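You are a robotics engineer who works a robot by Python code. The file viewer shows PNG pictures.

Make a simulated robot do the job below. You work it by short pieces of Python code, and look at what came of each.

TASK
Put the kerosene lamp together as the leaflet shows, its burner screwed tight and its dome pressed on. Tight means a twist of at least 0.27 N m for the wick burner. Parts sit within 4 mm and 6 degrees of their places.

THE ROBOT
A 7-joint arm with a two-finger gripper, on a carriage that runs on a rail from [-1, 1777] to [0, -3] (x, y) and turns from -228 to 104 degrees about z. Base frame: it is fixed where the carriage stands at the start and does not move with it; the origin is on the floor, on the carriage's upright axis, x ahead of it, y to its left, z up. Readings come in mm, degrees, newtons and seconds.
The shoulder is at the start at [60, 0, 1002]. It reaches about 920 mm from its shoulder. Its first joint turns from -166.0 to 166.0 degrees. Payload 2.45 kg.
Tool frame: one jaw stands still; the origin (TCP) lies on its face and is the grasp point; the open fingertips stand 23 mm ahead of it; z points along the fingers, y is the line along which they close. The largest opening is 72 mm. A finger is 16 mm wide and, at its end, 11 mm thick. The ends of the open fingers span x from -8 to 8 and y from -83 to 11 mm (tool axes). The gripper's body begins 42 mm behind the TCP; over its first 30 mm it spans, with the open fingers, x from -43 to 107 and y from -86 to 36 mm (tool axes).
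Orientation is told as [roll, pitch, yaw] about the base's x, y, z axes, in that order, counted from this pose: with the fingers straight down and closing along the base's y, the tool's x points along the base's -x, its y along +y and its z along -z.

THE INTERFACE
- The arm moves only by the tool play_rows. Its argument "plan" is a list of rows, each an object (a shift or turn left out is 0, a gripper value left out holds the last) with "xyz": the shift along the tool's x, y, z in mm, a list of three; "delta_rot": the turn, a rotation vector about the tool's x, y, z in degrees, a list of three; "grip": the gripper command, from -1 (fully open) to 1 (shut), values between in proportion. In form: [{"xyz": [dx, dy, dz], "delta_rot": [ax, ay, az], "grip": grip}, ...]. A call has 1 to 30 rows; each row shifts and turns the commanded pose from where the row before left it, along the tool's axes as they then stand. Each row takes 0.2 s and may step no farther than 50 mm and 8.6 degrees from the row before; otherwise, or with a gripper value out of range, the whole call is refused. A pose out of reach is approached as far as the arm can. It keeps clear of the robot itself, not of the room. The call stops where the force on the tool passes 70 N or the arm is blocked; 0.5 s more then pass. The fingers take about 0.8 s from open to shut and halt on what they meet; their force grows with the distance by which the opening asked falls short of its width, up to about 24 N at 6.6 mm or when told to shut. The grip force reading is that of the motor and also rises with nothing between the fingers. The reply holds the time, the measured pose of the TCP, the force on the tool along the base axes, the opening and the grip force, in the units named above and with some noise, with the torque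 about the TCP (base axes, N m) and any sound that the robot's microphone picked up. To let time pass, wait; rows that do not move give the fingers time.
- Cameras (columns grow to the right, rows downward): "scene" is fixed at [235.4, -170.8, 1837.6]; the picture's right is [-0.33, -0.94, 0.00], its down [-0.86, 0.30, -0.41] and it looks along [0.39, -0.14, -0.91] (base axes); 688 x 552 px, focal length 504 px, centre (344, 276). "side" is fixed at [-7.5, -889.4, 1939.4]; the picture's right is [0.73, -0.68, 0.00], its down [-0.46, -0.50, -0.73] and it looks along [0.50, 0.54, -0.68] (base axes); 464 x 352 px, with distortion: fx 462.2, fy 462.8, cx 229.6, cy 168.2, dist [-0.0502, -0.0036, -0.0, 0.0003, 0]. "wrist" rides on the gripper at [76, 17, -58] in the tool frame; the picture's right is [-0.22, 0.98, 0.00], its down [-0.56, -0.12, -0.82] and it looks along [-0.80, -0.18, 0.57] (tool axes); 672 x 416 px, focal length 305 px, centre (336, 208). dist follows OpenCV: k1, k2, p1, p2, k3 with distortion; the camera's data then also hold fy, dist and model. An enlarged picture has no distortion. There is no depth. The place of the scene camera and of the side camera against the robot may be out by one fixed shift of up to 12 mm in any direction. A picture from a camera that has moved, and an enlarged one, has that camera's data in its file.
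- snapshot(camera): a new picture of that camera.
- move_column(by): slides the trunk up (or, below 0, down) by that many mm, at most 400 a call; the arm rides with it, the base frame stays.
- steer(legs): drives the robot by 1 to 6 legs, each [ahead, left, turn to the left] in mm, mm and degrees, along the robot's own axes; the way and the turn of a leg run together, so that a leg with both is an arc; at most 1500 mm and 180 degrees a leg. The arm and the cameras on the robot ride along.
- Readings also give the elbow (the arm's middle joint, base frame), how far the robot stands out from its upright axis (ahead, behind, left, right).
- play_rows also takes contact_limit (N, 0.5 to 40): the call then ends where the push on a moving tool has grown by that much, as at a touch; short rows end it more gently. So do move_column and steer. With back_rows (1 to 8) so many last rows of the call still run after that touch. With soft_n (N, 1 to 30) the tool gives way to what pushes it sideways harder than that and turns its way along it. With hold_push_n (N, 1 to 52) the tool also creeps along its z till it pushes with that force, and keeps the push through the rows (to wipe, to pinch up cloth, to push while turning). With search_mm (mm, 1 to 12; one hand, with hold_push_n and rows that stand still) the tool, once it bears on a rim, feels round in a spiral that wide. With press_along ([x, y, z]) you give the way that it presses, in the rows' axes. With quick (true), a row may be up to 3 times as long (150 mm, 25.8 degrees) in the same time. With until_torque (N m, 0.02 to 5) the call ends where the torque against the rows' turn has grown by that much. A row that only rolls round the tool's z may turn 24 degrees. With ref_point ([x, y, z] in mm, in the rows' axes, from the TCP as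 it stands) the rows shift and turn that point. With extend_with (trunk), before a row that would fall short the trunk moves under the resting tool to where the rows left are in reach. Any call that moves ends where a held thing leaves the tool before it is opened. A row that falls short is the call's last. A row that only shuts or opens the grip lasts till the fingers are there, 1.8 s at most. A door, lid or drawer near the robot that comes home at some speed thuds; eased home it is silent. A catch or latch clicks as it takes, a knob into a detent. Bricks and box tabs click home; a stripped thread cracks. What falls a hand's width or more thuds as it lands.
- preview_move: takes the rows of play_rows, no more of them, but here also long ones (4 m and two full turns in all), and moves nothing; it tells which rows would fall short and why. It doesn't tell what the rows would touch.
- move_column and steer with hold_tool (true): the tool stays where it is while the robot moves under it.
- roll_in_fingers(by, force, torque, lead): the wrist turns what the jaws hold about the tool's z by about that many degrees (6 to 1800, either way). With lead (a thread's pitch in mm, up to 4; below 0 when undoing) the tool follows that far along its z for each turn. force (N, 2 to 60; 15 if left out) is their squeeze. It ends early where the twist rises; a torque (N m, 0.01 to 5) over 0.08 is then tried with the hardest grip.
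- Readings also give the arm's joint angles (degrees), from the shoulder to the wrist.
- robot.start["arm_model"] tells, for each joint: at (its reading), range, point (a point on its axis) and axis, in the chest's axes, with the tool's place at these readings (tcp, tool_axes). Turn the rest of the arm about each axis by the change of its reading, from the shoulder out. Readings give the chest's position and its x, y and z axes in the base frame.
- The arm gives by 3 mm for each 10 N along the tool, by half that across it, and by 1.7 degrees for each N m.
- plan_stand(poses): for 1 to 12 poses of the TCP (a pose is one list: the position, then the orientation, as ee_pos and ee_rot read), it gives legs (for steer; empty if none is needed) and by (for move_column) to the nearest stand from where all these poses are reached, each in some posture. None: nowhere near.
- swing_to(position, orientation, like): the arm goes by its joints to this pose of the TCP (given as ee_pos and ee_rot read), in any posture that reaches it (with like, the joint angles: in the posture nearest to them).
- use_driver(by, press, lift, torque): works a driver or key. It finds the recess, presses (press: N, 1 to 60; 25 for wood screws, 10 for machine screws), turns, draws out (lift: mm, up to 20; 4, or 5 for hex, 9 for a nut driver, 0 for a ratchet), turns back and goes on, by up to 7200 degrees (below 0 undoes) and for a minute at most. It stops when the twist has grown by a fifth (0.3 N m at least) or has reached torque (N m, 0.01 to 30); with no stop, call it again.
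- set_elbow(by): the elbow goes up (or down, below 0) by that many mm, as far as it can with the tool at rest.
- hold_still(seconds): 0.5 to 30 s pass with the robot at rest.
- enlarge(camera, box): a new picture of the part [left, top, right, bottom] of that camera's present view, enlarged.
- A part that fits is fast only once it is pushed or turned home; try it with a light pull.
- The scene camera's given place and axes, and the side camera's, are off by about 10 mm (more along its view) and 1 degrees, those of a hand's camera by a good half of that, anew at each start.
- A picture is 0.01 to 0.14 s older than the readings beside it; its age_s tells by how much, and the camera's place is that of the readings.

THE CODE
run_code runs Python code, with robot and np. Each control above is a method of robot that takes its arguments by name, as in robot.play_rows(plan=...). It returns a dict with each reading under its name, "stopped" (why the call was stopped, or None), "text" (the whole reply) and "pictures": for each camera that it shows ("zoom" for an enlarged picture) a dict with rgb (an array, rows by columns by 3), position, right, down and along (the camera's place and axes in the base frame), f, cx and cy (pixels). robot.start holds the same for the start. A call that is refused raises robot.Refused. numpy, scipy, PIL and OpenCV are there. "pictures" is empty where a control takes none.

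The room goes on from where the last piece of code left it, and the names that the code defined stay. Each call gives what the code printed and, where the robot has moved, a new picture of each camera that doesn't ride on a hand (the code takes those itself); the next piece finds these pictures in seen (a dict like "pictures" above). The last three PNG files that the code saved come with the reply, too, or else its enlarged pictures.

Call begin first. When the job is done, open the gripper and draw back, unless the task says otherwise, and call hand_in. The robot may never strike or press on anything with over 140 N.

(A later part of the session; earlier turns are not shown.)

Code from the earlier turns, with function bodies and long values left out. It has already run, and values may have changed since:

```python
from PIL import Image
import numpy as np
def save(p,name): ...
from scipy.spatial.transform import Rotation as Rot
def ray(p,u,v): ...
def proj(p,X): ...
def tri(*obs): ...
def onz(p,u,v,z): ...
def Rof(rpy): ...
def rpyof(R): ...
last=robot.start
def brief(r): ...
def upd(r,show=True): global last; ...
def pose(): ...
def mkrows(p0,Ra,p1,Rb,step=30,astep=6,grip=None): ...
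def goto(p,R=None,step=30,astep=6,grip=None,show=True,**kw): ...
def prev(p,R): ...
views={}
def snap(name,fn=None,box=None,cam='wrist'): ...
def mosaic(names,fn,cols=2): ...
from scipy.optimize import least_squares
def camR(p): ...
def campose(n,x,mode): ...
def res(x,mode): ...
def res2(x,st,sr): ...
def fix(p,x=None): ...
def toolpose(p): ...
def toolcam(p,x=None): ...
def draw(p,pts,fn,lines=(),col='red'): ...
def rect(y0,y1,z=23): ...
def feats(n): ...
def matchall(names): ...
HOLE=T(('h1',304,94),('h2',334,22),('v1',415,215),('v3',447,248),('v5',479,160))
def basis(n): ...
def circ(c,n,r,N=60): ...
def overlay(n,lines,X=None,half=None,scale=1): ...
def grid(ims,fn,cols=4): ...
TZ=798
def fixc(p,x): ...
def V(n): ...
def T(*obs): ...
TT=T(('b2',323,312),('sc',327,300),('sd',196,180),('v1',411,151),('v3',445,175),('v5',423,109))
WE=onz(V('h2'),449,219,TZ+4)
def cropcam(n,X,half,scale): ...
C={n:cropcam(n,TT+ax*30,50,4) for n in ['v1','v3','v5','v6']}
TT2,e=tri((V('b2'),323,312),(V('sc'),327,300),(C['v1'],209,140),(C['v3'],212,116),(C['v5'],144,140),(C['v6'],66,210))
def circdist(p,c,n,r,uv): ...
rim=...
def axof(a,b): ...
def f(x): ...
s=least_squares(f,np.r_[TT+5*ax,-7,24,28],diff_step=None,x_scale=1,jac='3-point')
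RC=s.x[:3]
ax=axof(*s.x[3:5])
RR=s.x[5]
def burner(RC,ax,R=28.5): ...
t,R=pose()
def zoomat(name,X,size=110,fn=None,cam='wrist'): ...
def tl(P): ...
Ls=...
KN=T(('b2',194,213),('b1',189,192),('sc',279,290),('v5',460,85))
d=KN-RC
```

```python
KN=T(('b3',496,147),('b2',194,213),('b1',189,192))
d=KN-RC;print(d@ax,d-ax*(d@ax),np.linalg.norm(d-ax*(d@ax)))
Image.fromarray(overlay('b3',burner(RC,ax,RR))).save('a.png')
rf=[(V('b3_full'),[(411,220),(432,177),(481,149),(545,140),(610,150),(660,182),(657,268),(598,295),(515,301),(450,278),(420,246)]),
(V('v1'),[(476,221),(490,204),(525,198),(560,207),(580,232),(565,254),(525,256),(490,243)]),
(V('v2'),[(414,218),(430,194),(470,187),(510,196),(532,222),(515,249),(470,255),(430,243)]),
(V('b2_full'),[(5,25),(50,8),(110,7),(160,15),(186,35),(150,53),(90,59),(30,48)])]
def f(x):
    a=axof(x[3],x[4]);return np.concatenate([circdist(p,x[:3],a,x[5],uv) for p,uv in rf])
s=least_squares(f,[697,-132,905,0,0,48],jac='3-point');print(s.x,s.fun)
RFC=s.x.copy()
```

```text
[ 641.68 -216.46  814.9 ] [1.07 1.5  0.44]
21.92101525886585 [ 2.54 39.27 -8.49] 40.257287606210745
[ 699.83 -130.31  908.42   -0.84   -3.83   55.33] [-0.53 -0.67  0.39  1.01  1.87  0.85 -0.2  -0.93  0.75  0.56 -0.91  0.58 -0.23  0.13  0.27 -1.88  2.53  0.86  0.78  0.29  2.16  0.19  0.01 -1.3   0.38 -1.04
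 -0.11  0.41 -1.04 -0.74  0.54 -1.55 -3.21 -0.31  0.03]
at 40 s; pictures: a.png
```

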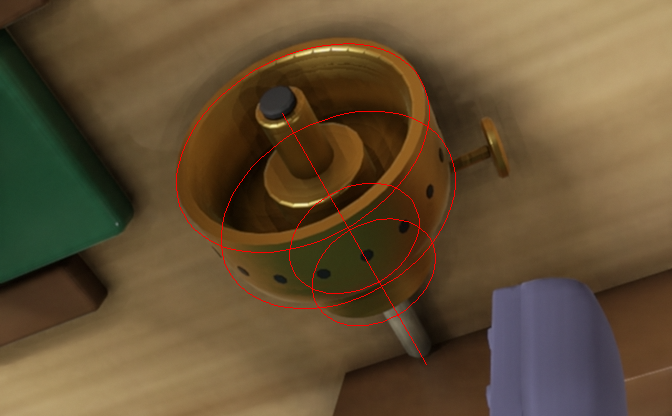

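```python
RC=RC+np.array([-1.0,0,0]);RR=28.8
def unit(v): v=np.array(v,float);return v/np.linalg.norm(v)
def graspB(rel=62,phi=16,s=7.5,zc=11,gap=0):
    u=unit(np.cross([0,0,1],ax));w=np.cross(u,ax);w=w if w[2]<0 else -w
    c,sn=np.cos(np.radians(phi)),np.sin(np.radians(phi))
    y=c*u-sn*w;w2=c*w+sn*u
    z=np.cos(np.radians(rel))*ax+np.sin(np.radians(rel))*w2
    R=np.stack([np.cross(y,z),y,z],1)
    return RC+s*ax+y*(RR+gap)-z*zc,R
def boxdist(P,lo,hi): return np.linalg.norm(np.maximum(0,np.maximum(np.array(lo)-P,P-np.array(hi))),axis=1).min()
kd=unit(d-ax*(d@ax));KP=np.vstack([circ(KN,kd,7),KN-np.outer(np.linspace(0,12,10),kd)])
for rel in(55,62,70):
  for phi in(10,16,22):
    for gap in(0,6):
        p,R=graspB(rel,phi,gap=gap)
        print(rel,phi,gap,'knob',round(boxdist((KP-p)@R,[-9,0,-42],[9,12,23]),1),'tipz',(p+R@[0,-83,23])[2].round(),'cam',(p+R@[107,20,-45]).round(),'body',(p+R@[20,-86,-42]).round(),rpyof(R))
```

```text
55 10 0 knob 2.8 tipz 808.0 cam [ 519. -187.  865.] body [ 580. -310.  865.] [  9.6  -13.55 -14.33]
55 10 6 knob 2.8 tipz 809.0 cam [ 520. -181.  866.] body [ 581. -304.  866.] [  9.6  -13.55 -14.33]
55 16 0 knob 6.1 tipz 803.0 cam [ 521. -187.  870.] body [ 578. -311.  859.] [ 15.3  -12.81 -17.78]
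55 16 6 knob 6.1 tipz 805.0 cam [ 523. -181.  872.] body [ 579. -306.  861.] [ 15.3  -12.81 -17.78]
55 22 0 knob 9.3 tipz 799.0 cam [ 523. -187.  875.] body [ 575. -312.  853.] [ 20.93 -11.74 -21.12]
55 22 6 knob 9.3 tipz 801.0 cam [ 525. -182.  877.] body [ 577. -307.  855.] [ 20.93 -11.74 -21.12]
62 10 0 knob 2.3 tipz 808.0 cam [ 523. -190.  879.] body [ 586. -311.  869.] [  9.4   -6.65 -13.15]
62 10 6 knob 2.3 tipz 809.0 cam [ 524. -184.  880.] body [ 587. -306.  870.] [  9.4   -6.65 -13.15]
62 16 0 knob 5.9 tipz 803.0 cam [ 525. -191.  884.] body [ 583. -314.  863.] [ 15.    -6.05 -15.92]
62 16 6 knob 5.9 tipz 805.0 cam [ 526. -186.  885.] body [ 585. -308.  864.] [ 15.    -6.05 -15.92]
62 22 0 knob 9.3 tipz 798.0 cam [ 526. -193.  888.] body [ 580. -315.  856.] [ 20.56  -5.19 -18.62]
62 22 6 knob 9.3 tipz 800.0 cam [ 528. -188.  890.] body [ 582. -310.  858.] [ 20.56  -5.19 -18.62]
70 10 0 knob 1.2 tipz 808.0 cam [ 529. -194.  894.] body [ 593. -313.  872.] [  9.33   1.25 -11.85]
70 10 6 knob 1.2 tipz 809.0 cam [ 531. -188.  895.] body [ 594. -308.  873.] [  9.33   1.25 -11.85]
70 16 0 knob 5.1 tipz 803.0 cam [ 531. -197.  898.] body [ 590. -316.  866.] [ 14.92   1.68 -13.86]
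70 16 6 knob 5.1 tipz 805.0 cam [ 532. -191.  900.] body [ 591. -311.  867.] [ 14.92   1.68 -13.86]
70 22 0 knob 8.8 tipz 798.0 cam [ 532. -200.  902.] body [ 587. -318.  859.] [ 20.49   2.3  -15.81]
70 22 6 knob 8.8 tipz 800.0 cam [ 533. -195.  904.] body [ 589. -313.  861.] [ 20.49   2.3  -15.81]
at 40 s; pictures: none, as the robot has not moved
```

```python
th=np.linspace(0,2*np.pi,90);ph=np.linspace(-1.4,1.4,31)
FONT=np.array([[550+58.5*np.cos(b)*np.cos(a),-371.4+58.5*np.cos(b)*np.sin(a),882+42*np.sin(b)] for a in th for b in ph])
for rel in(62,68,74,80):
  for phi in(8,12,15):
        p,R=graspB(rel,phi,s=7,zc=12,gap=1.5)
        print(rel,phi,'knob',round(boxdist((KP-p)@R,[-9,0,-42],[9,12,23]),1),'tipz',(p+R@[0,-83,23])[2].round(),'font',round(min(boxdist((FONT-p-[0,0,h])@R,[-22,-87,-90],[22,36,-42]) for h in(0,10,20,30)),1),rpyof(R))
```

```text
62 8 knob 2.3 tipz 811.0 font 10.0 [  7.52  -6.79 -12.22]
62 12 knob 4.7 tipz 808.0 font 6.1 [ 11.27  -6.48 -14.08]
62 15 knob 6.5 tipz 805.0 font 2.7 [ 14.07  -6.17 -15.47]
68 8 knob 1.4 tipz 811.0 font 12.3 [  7.47  -0.84 -11.44]
68 12 knob 4.0 tipz 808.0 font 8.1 [ 11.2   -0.59 -12.91]
68 15 knob 5.9 tipz 805.0 font 4.7 [ 13.99  -0.35 -14.01]
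74 8 knob 0.7 tipz 811.0 font 15.2 [  7.5    5.11 -10.65]
74 12 knob 3.1 tipz 808.0 font 11.3 [ 11.24   5.29 -11.75]
74 15 knob 5.0 tipz 805.0 font 7.9 [ 14.05   5.47 -12.56]
80 8 knob 0.3 tipz 811.0 font 18.3 [ 7.61 11.06 -9.86]
80 12 knob 2.5 tipz 808.0 font 14.6 [ 11.41  11.18 -10.56]
80 15 knob 4.3 tipz 806.0 font 11.4 [ 14.27  11.29 -11.07]
at 40 s; pictures: none, as the robot has not moved
```

```python
pg,Rg=graspB(68,11,s=7,zc=12,gap=4)
print(pg,rpyof(Rg))
goto(pg+[0,0,100],Rg)
goto(pg+[0,0,40],Rg,contact_limit=5)
upd(robot.hold_still(seconds=0.5))
zoomat('b4',RC+ax*10,330);Image.fromarray(overlay('b4',burner(RC,ax,RR))).save('a.png');save(views['b4_full'],'b.png')
zoomat('x',RC,110,'c.png',cam='side')
```

```text
[ 630.7  -224.22  846.37] [ 10.26  -0.66 -12.55]
t 41.5 pos [631.8, -222.3, 945.7] rot [10.1, -0.4, -12.1] F [0.1, 0.3, 0.5] M [0.0, -0.01, 0.01] w 71.9 gf 0.1 stop None
t 44.2 pos [632.8, -224.5, 885.9] rot [10.3, -0.6, -12.5] F [-0.3, 0.1, 0.9] M [0.0, -0.01, -0.01] w 71.9 gf 0.0 stop None
t 44.8 pos [632.9, -224.5, 886.3] rot [10.3, -0.7, -12.5] F [-0.2, 0.2, -0.4] M [0.02, 0.0, 0.0] w 71.9 gf 0.0 stop None
at 45 s; pictures: scene, side, a.png, b.png, c.png
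```

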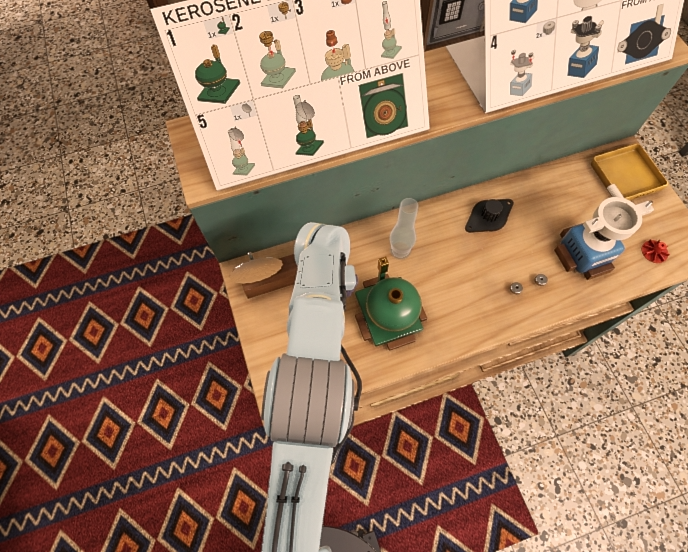

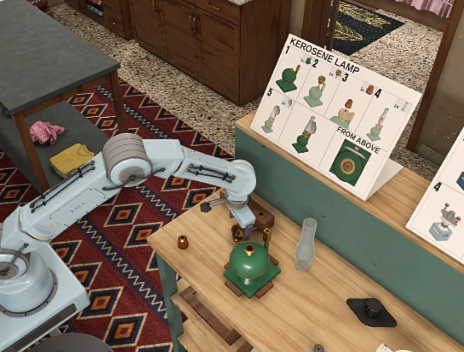

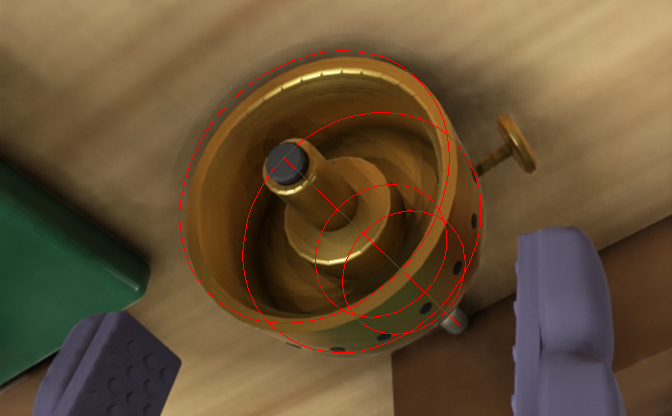

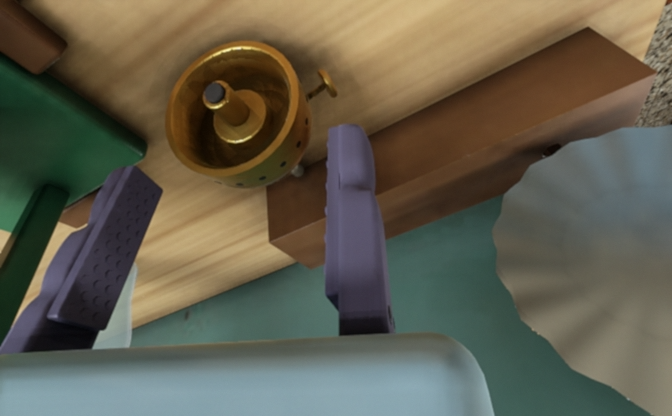

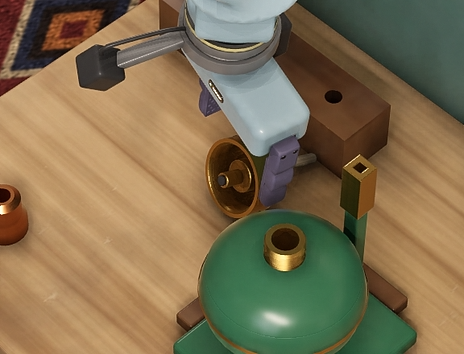

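```python
goto(pg+[0.5,0,0],Rg,contact_limit=3,step=10)
upd(robot.hold_still(seconds=0.5))
snap('b5');Image.fromarray(overlay('b5',burner(RC,ax,RR))).save('a.png')
zoomat('x',RC,90,'c.png',cam='side')
```

```text
t 46.7 pos [629.2, -225.4, 846.4] rot [10.3, -0.6, -12.5] F [-0.1, 0.4, -0.5] M [-0.03, 0.02, 0.0] w 71.9 gf 0.0 stop None
t 47.2 pos [629.2, -225.4, 846.9] rot [10.3, -0.7, -12.5] F [-0.7, 0.7, -0.2] M [-0.02, -0.01, -0.01] w 71.9 gf 0.1 stop None
at 47 s; pictures: scene, side, a.png, c.png
```

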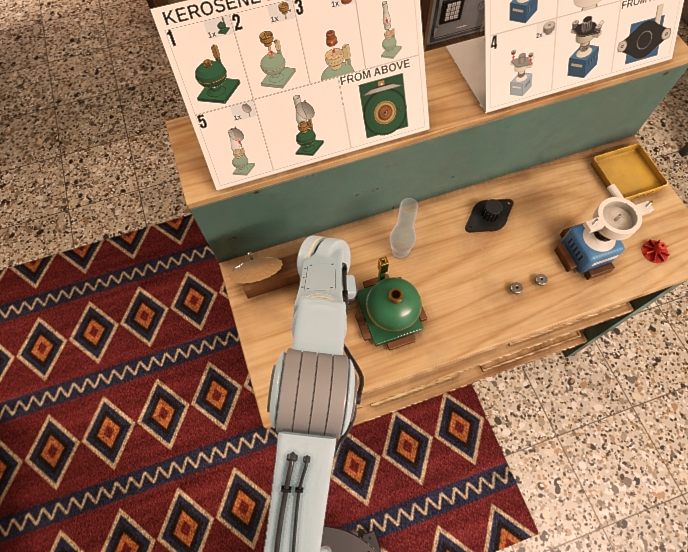

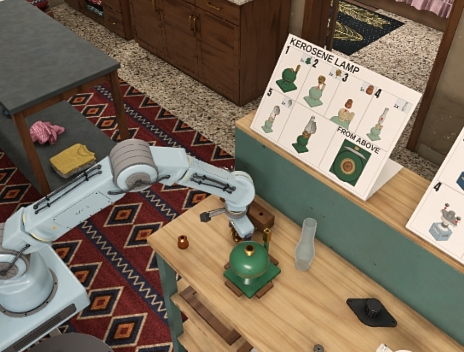

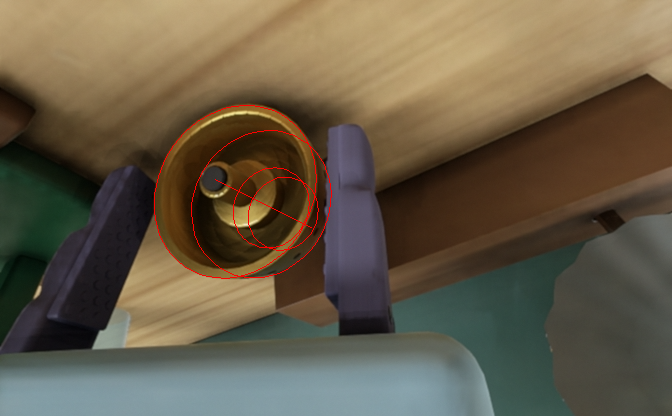

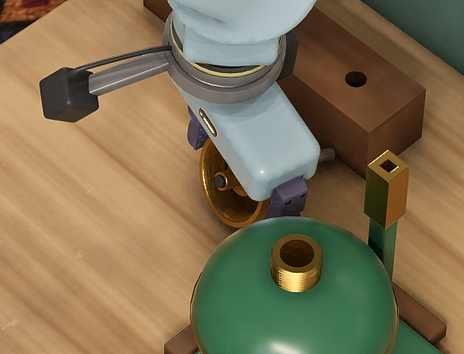

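```python
t,R=toolpose(views['b5']);print(t,R.T@(RC+7*ax-t),R.T@ax)
g=R.T@(RC+7*ax-t)
def rel(xyz=(0,0,0),rot=(0,0,0),n=1,grip=None,show=True,**kw):
    row={'xyz':[float(x)/n for x in xyz],'delta_rot':[float(x)/n for x in rot]}
    if grip is not None: row['grip']=float(grip)
    return upd(robot.play_rows(plan=[dict(row) for i in range(n)],**kw),show)
rel([g[0],g[1]+RR+0.7,0],contact_limit=3)
rel(grip=-0.75)
r=rel(grip=1);print(r['text'])
snap('b6','a.png')
```

```text
[ 628.35 -223.46  846.11] [ -2.49 -32.99  11.71] [-0.93  0.    0.37]
t 47.9 pos [631.0, -228.9, 846.0] rot [10.3, -0.7, -12.5] F [-0.5, -0.6, 0.4] M [0.01, -0.01, 0.04] w 71.9 gf 0.1 stop None
t 48.5 pos [631.1, -228.9, 845.9] rot [10.3, -0.7, -12.5] F [0.9, 0.1, -0.2] M [0.02, 0.0, 0.01] w 62.9 gf 0.0 stop None
t 49.5 pos [631.1, -229.1, 845.8] rot [10.3, -0.7, -12.6] F [-0.4, -0.9, 0.3] M [0.01, 0.0, -0.02] w 57.3 gf 22.9 stop None
clock: 49.5
ee_pos: [631.1, -229.1, 845.8]
ee_rot: [10.3, -0.7, -12.6]
ft_force: [-0.4, -0.9, 0.3]
mean force: [0.01, -0.25, -0.33]
moment: [0.01, 0.0, -0.02]
grip_width: 57.3
gripper_force: 22.9
joint angles: [29.7, 54.3, 8.6, 77.7, -11.4, 58.3, -30.3]
elbow: [368.2, -168.6, 1212.7]
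joints allow a turn about the tool's z of: [290.0, -170.0]
trunk travel left (down, up): [-485.0, 105.0]
robot x, y, heading: [0.3, 1.6, 0.0]
stands out: [684.0, 228.0, 1987.0, 322.0]
chest position: [-0.2, 0.3, 1003.9]
chest axes: [[1.0, 0.0, 0.0], [0.0, 1.0, 0.0], [0.0, 0.0, 1.0]]
at 50 s; pictures: scene, side, a.png
```

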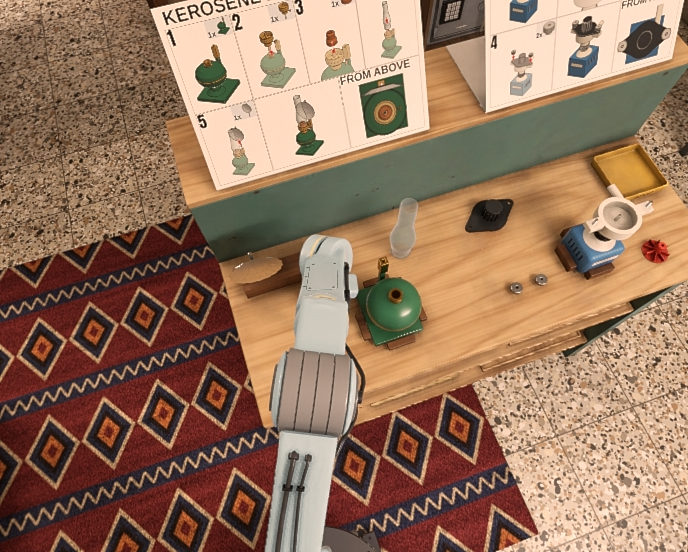

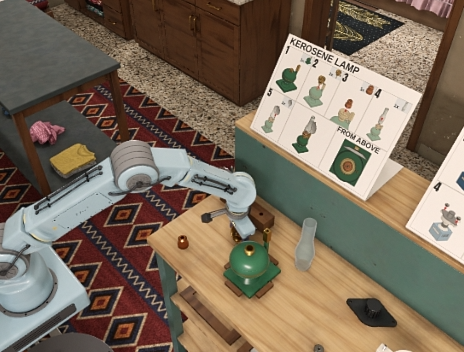

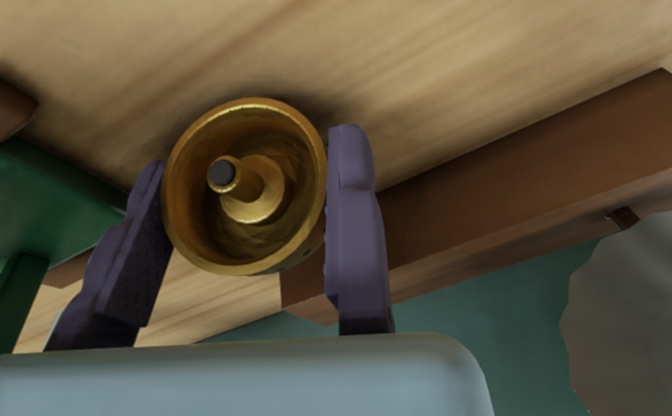

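```python
t,R=pose()
goto(t+[-1,3,25],R,step=8,contact_limit=6)
goto(t+[-3,3,70],R,step=15)
goto(t+[-30,0,200],R,step=25)
r=upd(robot.hold_still(seconds=1));print(r['mean force'])
snap('b7','a.png',box=[110,85,420,277])
zoomat('x',pose()[0],90,'c.png',cam='side')
```

```text
t 50.9 pos [628.8, -226.0, 873.0] rot [10.3, -0.7, -12.5] F [-0.3, 0.0, -1.0] M [0.0, -0.02, 0.02] w 57.3 gf 23.5 stop None
t 51.9 pos [628.6, -225.8, 912.6] rot [10.3, -0.6, -12.6] F [0.0, 1.0, -0.6] M [0.01, 0.03, -0.02] w 57.3 gf 23.6 stop None
t 53.6 pos [601.8, -229.7, 1048.2] rot [10.3, -0.6, -12.6] F [-0.4, -0.2, -0.1] M [0.01, 0.03, 0.02] w 57.3 gf 23.5 stop None
t 54.6 pos [601.8, -229.4, 1048.0] rot [10.3, -0.6, -12.6] F [0.1, 0.0, -0.3] M [0.07, -0.01, 0.0] w 57.3 gf 23.2 stop None
[0.04, -0.2, -0.88]
at 55 s; pictures: scene, side, a.png, c.png
```

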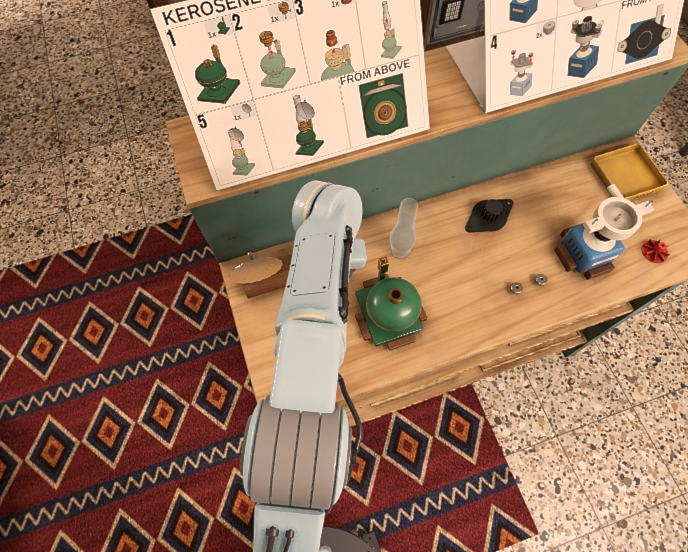

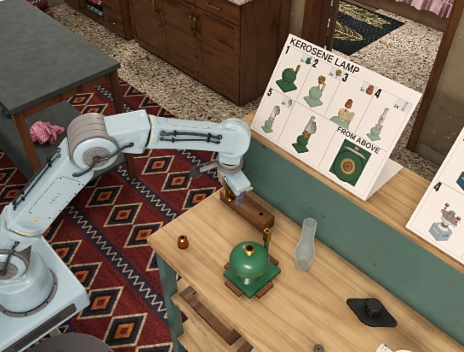

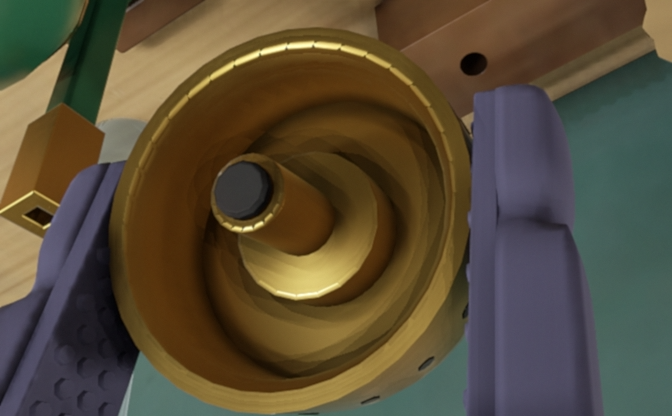

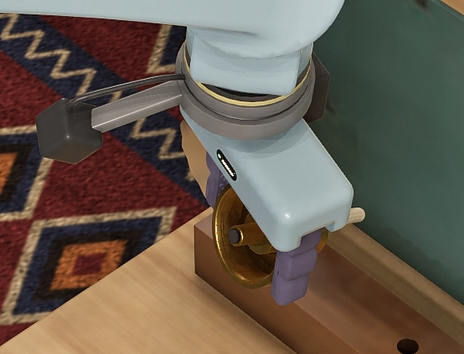

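```python
goto([570,-250,1100],[0,0,-12],show=False)
goto([570,-270,1100],[0,0,-95],show=False)
goto([570,-280,1100],[0,0,-178])
prev([640,-285,1030],[0,68,178])
goto([640,-285,1030],[0,68,178],astep=5)
r=upd(robot.hold_still(seconds=0.5));print(r['joint angles'])
snap('b8','a.png',box=[90,85,420,290]);snap('b8_full','b.png')
zoomat('b8s',pose()[0]+[0,25,-25],90,'c.png',cam='side')
```

```text
t 62.1 pos [571.6, -281.5, 1099.0] rot [0.0, 0.1, -177.9] F [-0.4, -0.1, -0.3] M [-0.02, 0.02, -0.01] w 57.3 gf 23.6 stop None
every row is in reach
t 65.3 pos [639.2, -284.0, 1031.5] rot [0.4, 67.9, 178.3] F [-0.3, 0.0, -0.6] M [-0.01, 0.02, -0.01] w 57.3 gf 23.6 stop None
t 65.8 pos [639.5, -283.6, 1031.7] rot [0.4, 67.9, 178.4] F [0.2, -0.6, -0.3] M [-0.03, -0.01, 0.0] w 57.3 gf 23.6 stop None
[30.7, 33.6, -4.6, 105.7, 113.1, 45.2, 25.4]
at 66 s; pictures: scene, side, a.png, b.png, c.png
```

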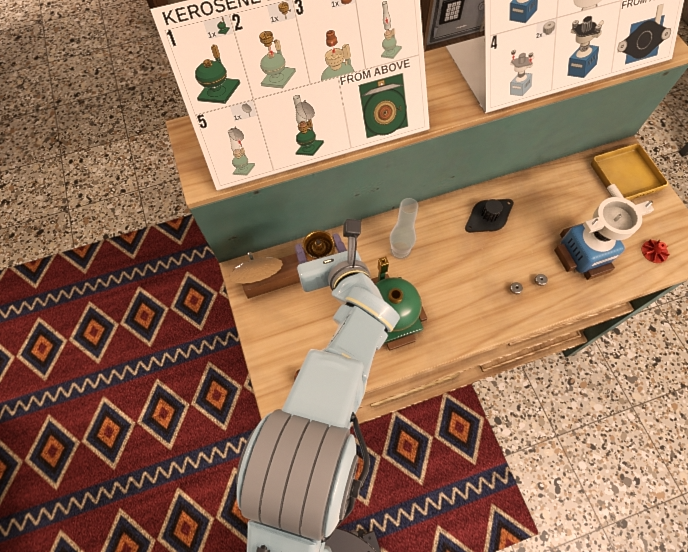

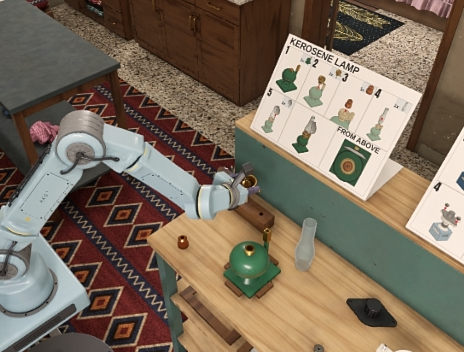

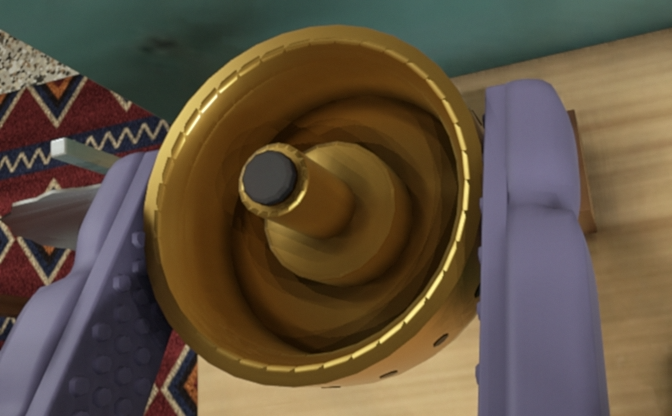

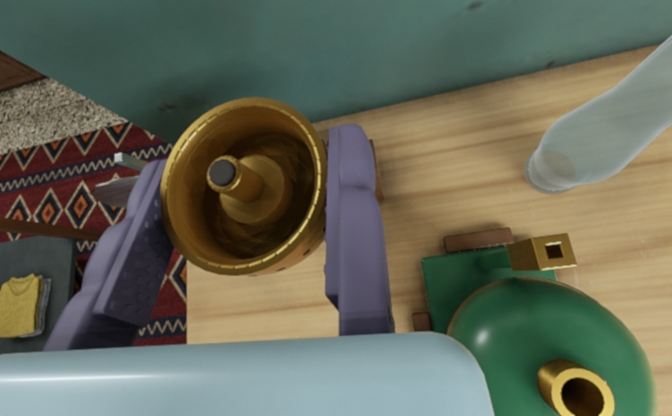

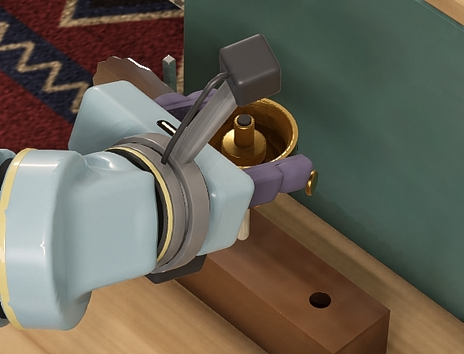

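```python
pc=toolcam(views['b8'])
rimpts=[(144,215),(149,177),(170,130),(215,77),(265,42),(335,24),(400,40),(450,80),(478,135),(150,275),(175,333),(225,372),(295,387),(400,349),(449,290),(473,235)]
plat=[(265,228),(392,205),(338,141),(322,280),(375,255),(283,265),(378,162)]
wick=[(243,182),(297,174),(272,151),(267,205)]
def intool(n):
    q=dict(V(n));t,R=views[n]['tcp'];q['position']=R.T@(q['position']-t)
    for k in('right','down','along'): q[k]=R.T@q[k]
    return q
q1,q2=intool('b8s'),intool('x')
def f(x):
    c=x[:3];a=unit([-np.sin(np.radians(x[3])),np.radians(x[4]),np.cos(np.radians(x[3]))])
    out=[circdist(pc,c,a,28.8,rimpts)/0.2,circdist(pc,c+a*x[5],a,x[6],plat)/0.2,circdist(pc,c+a*x[7],a,x[8],wick)/0.15]
    for q,u0,u1 in[(q1,(244,118),(243,237)),(q2,(234,238),(359,214))]:
        out.append((proj(q,c+a*x[9])-proj(q,c+a*x[7])-(np.array(u1)-u0))/2)
    out.append([(x[7]+9)/1,(x[9]-82)/2])
    return np.concatenate(out)
s=least_squares(f,[6.5,-29,9.5,68,0,10,12,-9,4,82],jac='3-point');print(s.x,s.fun,np.sqrt(np.diag(np.linalg.inv(s.jac.T@s.jac))))
cB=s.x[:3];aB=unit([-np.sin(np.radians(s.x[3])),np.radians(s.x[4]),np.cos(np.radians(s.x[3]))])
Lb=[circ(cB,aB,28.8),circ(cB+aB*s.x[5],aB,s.x[6]),circ(cB+aB*s.x[7],aB,s.x[8]),[cB-9*aB,cB+82*aB]]
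draw(pc,[],'a.png',Lb);grid([draw(q1,[],None,Lb),draw(q2,[],None,Lb)],'b.png',2)
```

```text
[  6.53 -28.75   8.43  67.9    0.88   7.84  11.79  -8.45   4.13  82.44] [-0.07  1.52  0.55 -1.19 -0.18  0.98 -0.55 -0.08  0.96 -1.35  0.5  -0.68 -0.04  1.58 -0.81 -1.19 -0.24 -1.26  0.9   0.52  1.6  -0.07 -1.36  0.59  1.22 -0.47
 -1.23 -0.16 -0.73  0.54  0.13  0.55  0.22] [0.19 0.12 0.16 0.3  0.31 0.24 0.08 0.22 0.08 0.99]
at 66 s; pictures: a.png, b.png
```

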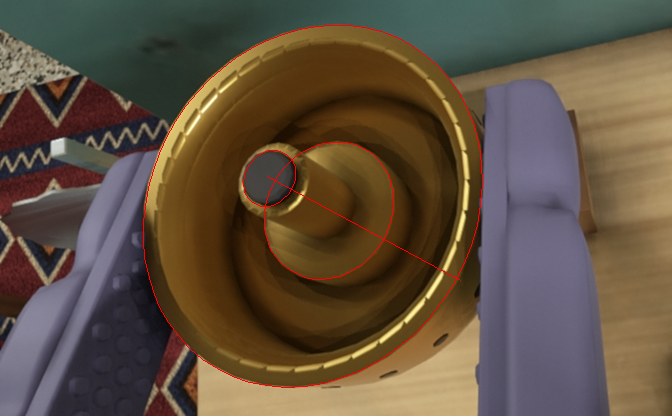

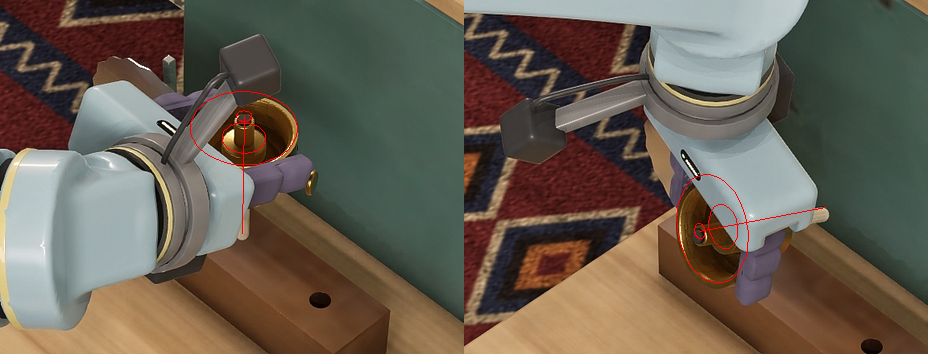

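```python
aB=unit([-np.sin(np.radians(67.9)),np.radians(0.5),np.cos(np.radians(67.9))])
def alignR(a_tool,yaw,pitch0):
    R=Rof([0,pitch0,yaw]);v=R@a_tool
    k=np.cross(v,[0,0,-1.]);return Rot.from_rotvec(k/np.linalg.norm(k)*np.arcsin(np.linalg.norm(k))).as_matrix()@R
Rs=alignR(aB,177,68);print(rpyof(Rs))
goto([625,-225,1010],Rs);upd(robot.hold_still(seconds=0.5),False)
zoomat('h3',HOLE,130)
goto([640,-220,960],Rs,contact_limit=5);upd(robot.hold_still(seconds=0.5),False)
zoomat('h4',HOLE,130)
grid([overlay(n,[circ(HOLE,[0,0,1],5.75)]) for n in('h1','h2','h3','h4')],'a.png',2)
save(views['h4_full'],'b.png')
```

```text
[ -1.33  67.89 175.77]
t 66.7 pos [626.1, -227.7, 1009.5] rot [-2.2, 67.8, 174.8] F [0.6, 1.1, -0.9] M [-0.02, 0.02, 0.03] w 57.3 gf 23.2 stop None
t 68.3 pos [629.5, -223.2, 999.3] rot [-1.8, 67.8, 175.1] F [0.7, -0.3, -0.5] M [0.0, 0.0, 0.03] w 0.1 gf 18.7 stop stopped in row 1: the held thing left the tool; the commanded pose is now the measured one
at 69 s; pictures: scene, side, a.png, b.png
```

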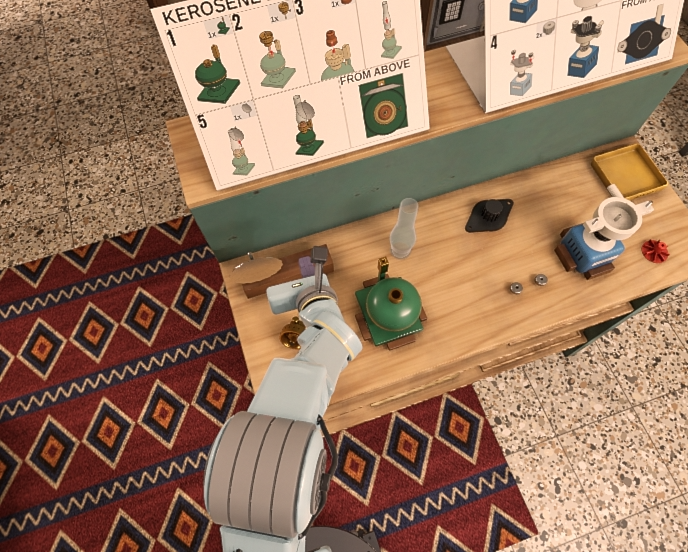

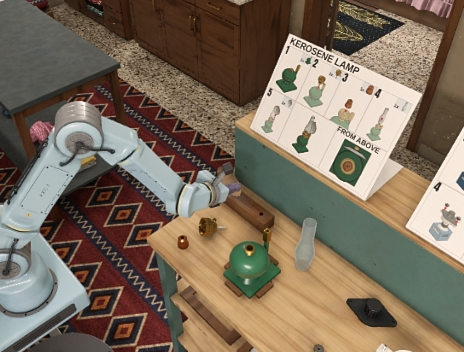

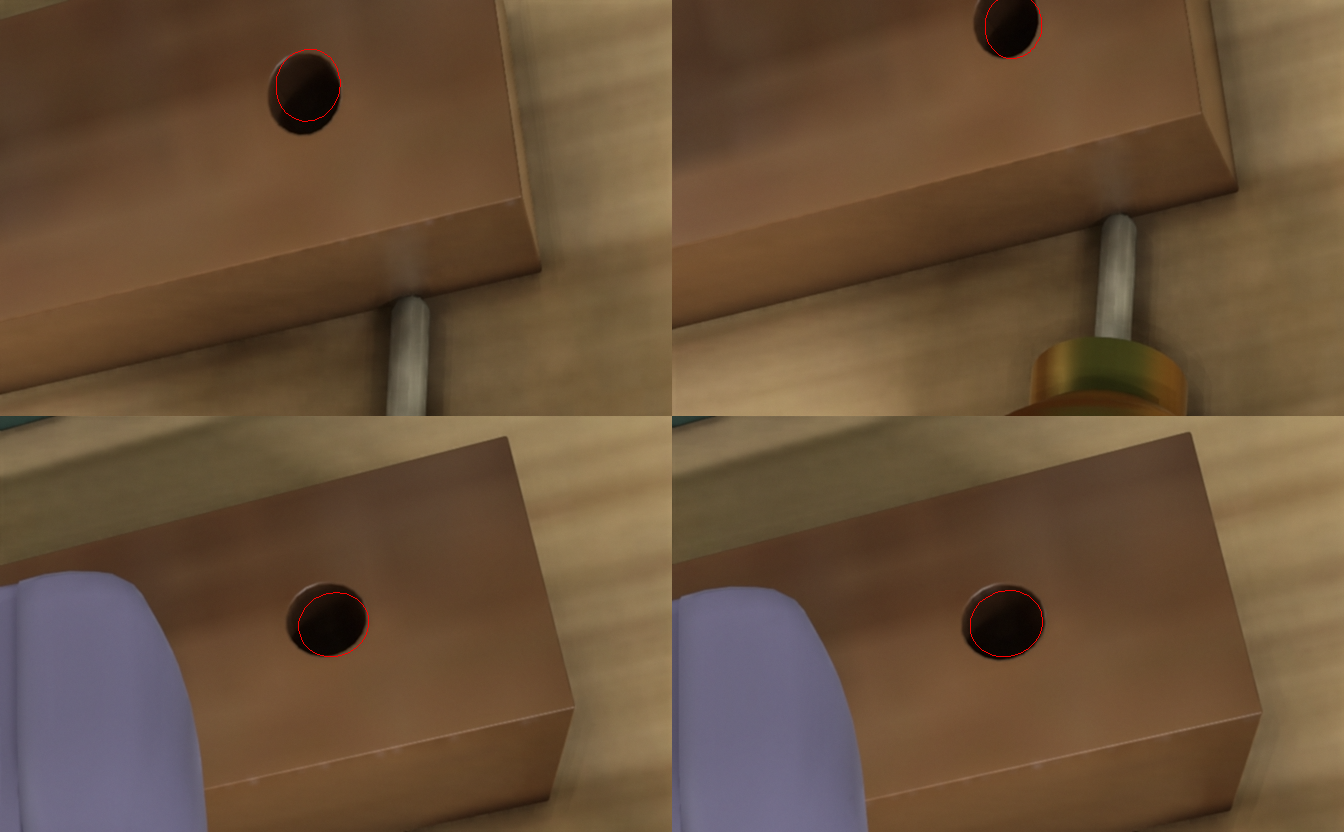

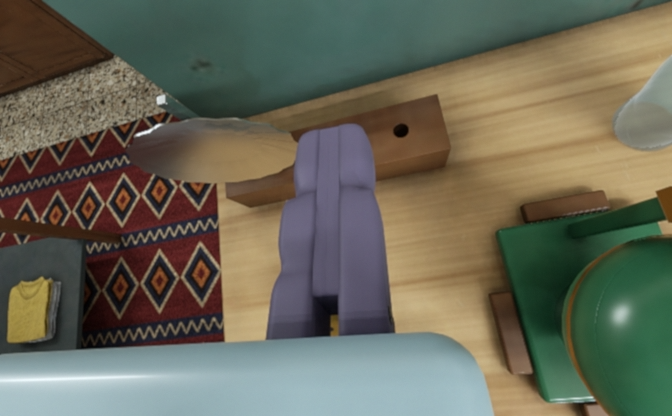

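```python
print(last['text'])
mosaic(['b6','b8_full','h3_full','h4_full'],'a.png')
zoomat('x',[560,-200,820],120,'b.png',cam='side')
zoomat('y',[560,-200,820],120,'c.png',cam='scene')
```

```text
clock: 68.9
ee_pos: [629.3, -223.2, 999.5]
ee_rot: [-1.8, 67.8, 175.1]
ft_force: [-0.2, 1.2, -0.8]
mean force: [-0.28, -0.22, -0.02]
moment: [0.04, -0.02, -0.02]
grip_width: 0.1
gripper_force: 19.0
joint angles: [24.1, 32.8, -5.4, 115.5, 128.4, 48.9, 11.4]
elbow: [289.4, -107.1, 1321.7]
trunk travel left (down, up): [-486.0, 104.0]
robot x, y, heading: [0.3, 1.6, 0.0]
stands out: [654.0, 228.0, 1987.0, 272.0]
chest position: [-0.4, 0.0, 1002.3]
chest axes: [[1.0, 0.0, 0.0], [0.0, 1.0, 0.0], [0.0, 0.0, 1.0]]
at 69 s; pictures: a.png, b.png, c.png
```

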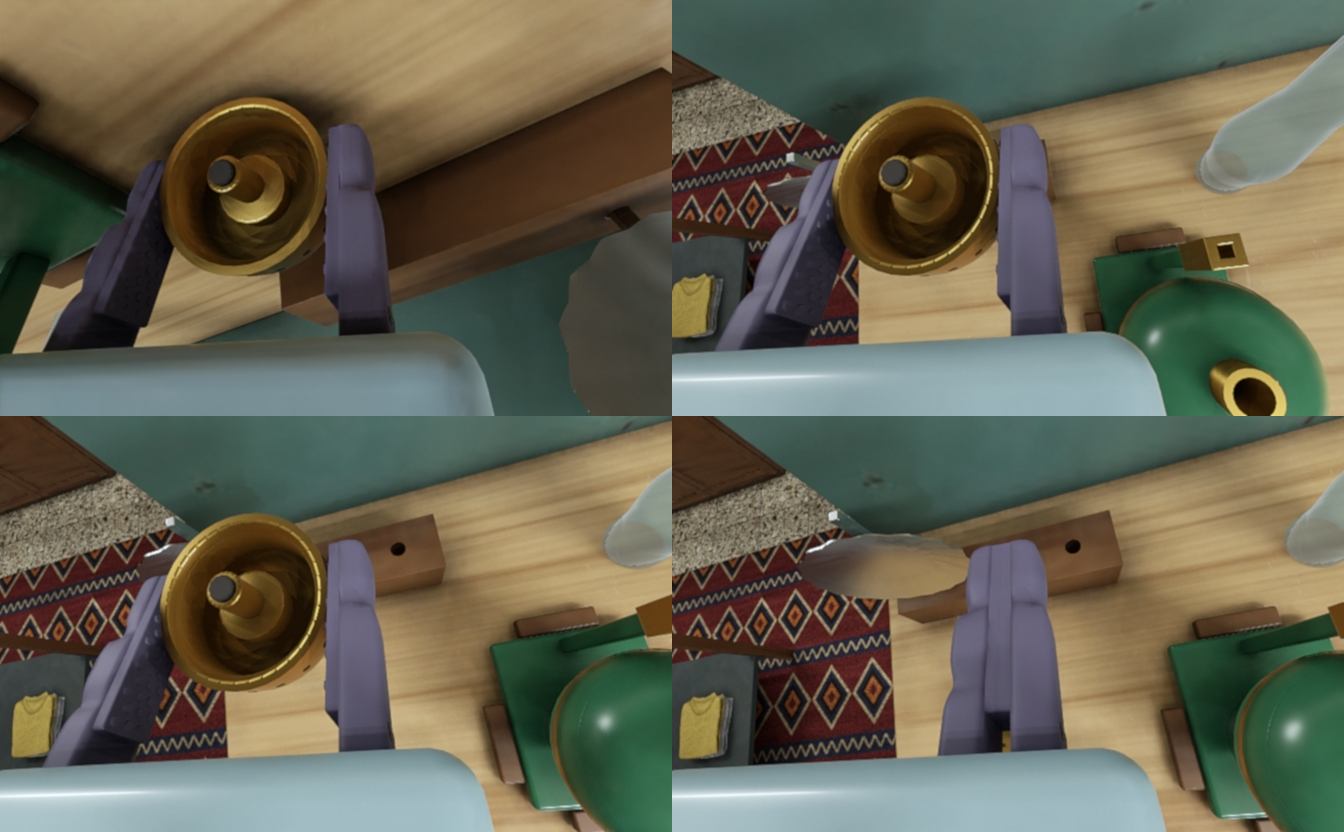

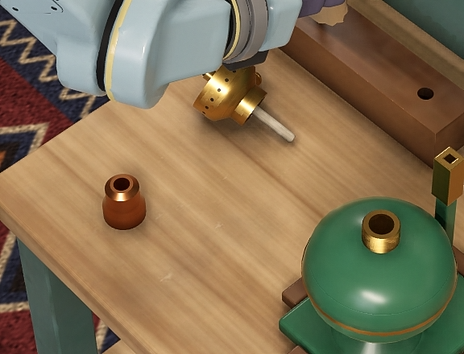

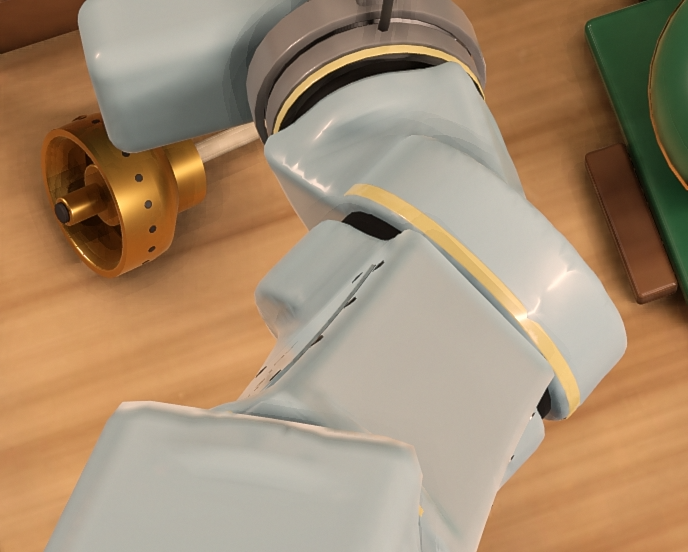

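```python
rel(grip=-1)
goto([590,-215,1030],[0,45,180]);upd(robot.hold_still(seconds=0.5),False)
B=np.array([595,-170,825])
zoomat('c1',B,220,'a.png');save(views['c1_full'],'b.png')
```

```text
t 70.4 pos [629.2, -223.2, 999.5] rot [-1.8, 67.8, 175.1] F [0.0, -0.3, -0.3] M [-0.02, -0.01, -0.03] w 71.5 gf 0.1 stop None
t 71.7 pos [588.9, -214.6, 1030.1] rot [0.1, 45.1, -179.9] F [0.1, 1.3, -0.2] M [-0.01, -0.03, 0.0] w 71.5 gf 0.1 stop None
at 72 s; pictures: scene, side, a.png, b.png
```

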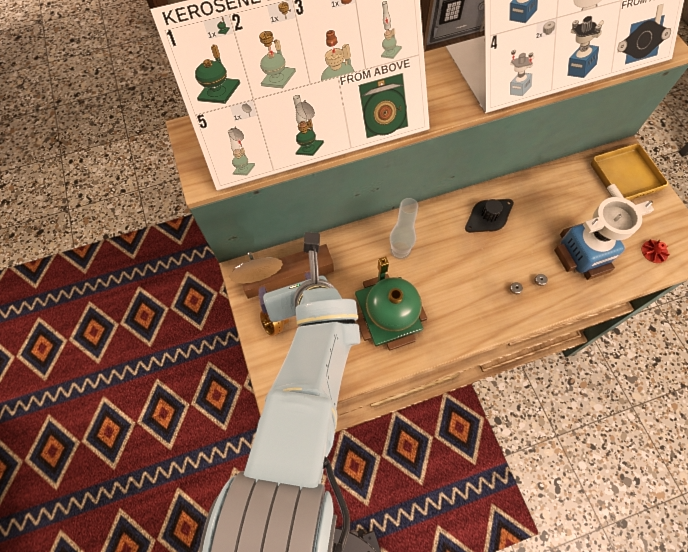

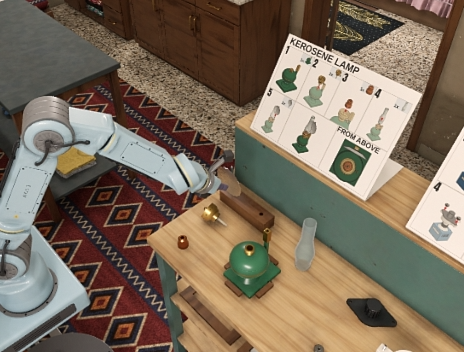

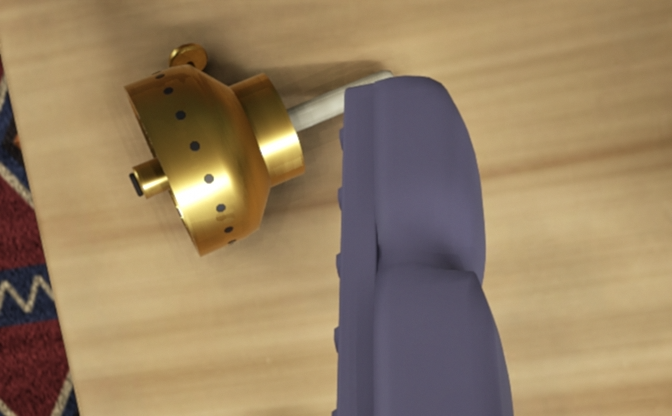

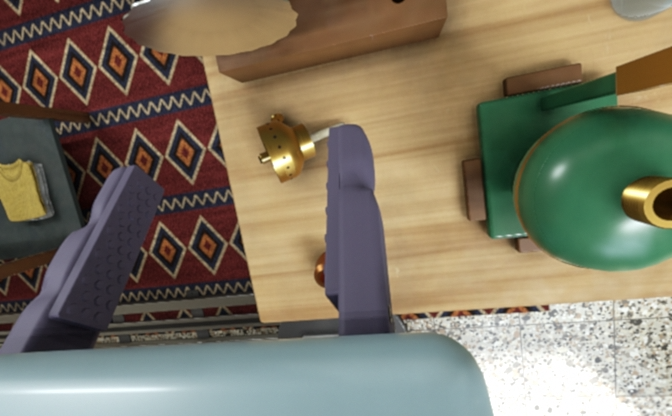

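```python
upd(robot.hold_still(seconds=1),False)
zoomat('c1b',B,220)
print(np.abs(views['c1']['rgb'].astype(int)-views['c1b']['rgb']).mean())
B=onz(V('c1'),200,150,828);print(B)
goto([590,-190,980],[0,45,180]);upd(robot.hold_still(seconds=0.5),False)
zoomat('c2',B+[0,-20,0],260)
goto([590,-160,1000],[0,45,135]);upd(robot.hold_still(seconds=0.5),False);print(last['joint angles'])
zoomat('c3',B+[0,-20,0],260)
mosaic(['c1b','c2','c3','c3_full'],'a.png')
```

```text
4.565299717643468
[ 620.16 -129.81  828.  ]
t 74.1 pos [590.6, -192.0, 980.8] rot [0.0, 45.1, -179.8] F [-0.1, -0.6, 1.0] M [-0.01, 0.0, -0.01] w 71.5 gf 0.0 stop None
t 76.7 pos [591.1, -158.5, 999.3] rot [0.2, 44.9, 134.8] F [-1.5, 1.5, -0.6] M [-0.03, 0.01, 0.0] w 71.5 gf 0.0 stop None
[-26.1, 33.0, -46.8, 114.9, 146.3, -4.7, 72.8]
at 77 s; pictures: scene, side, a.png
```

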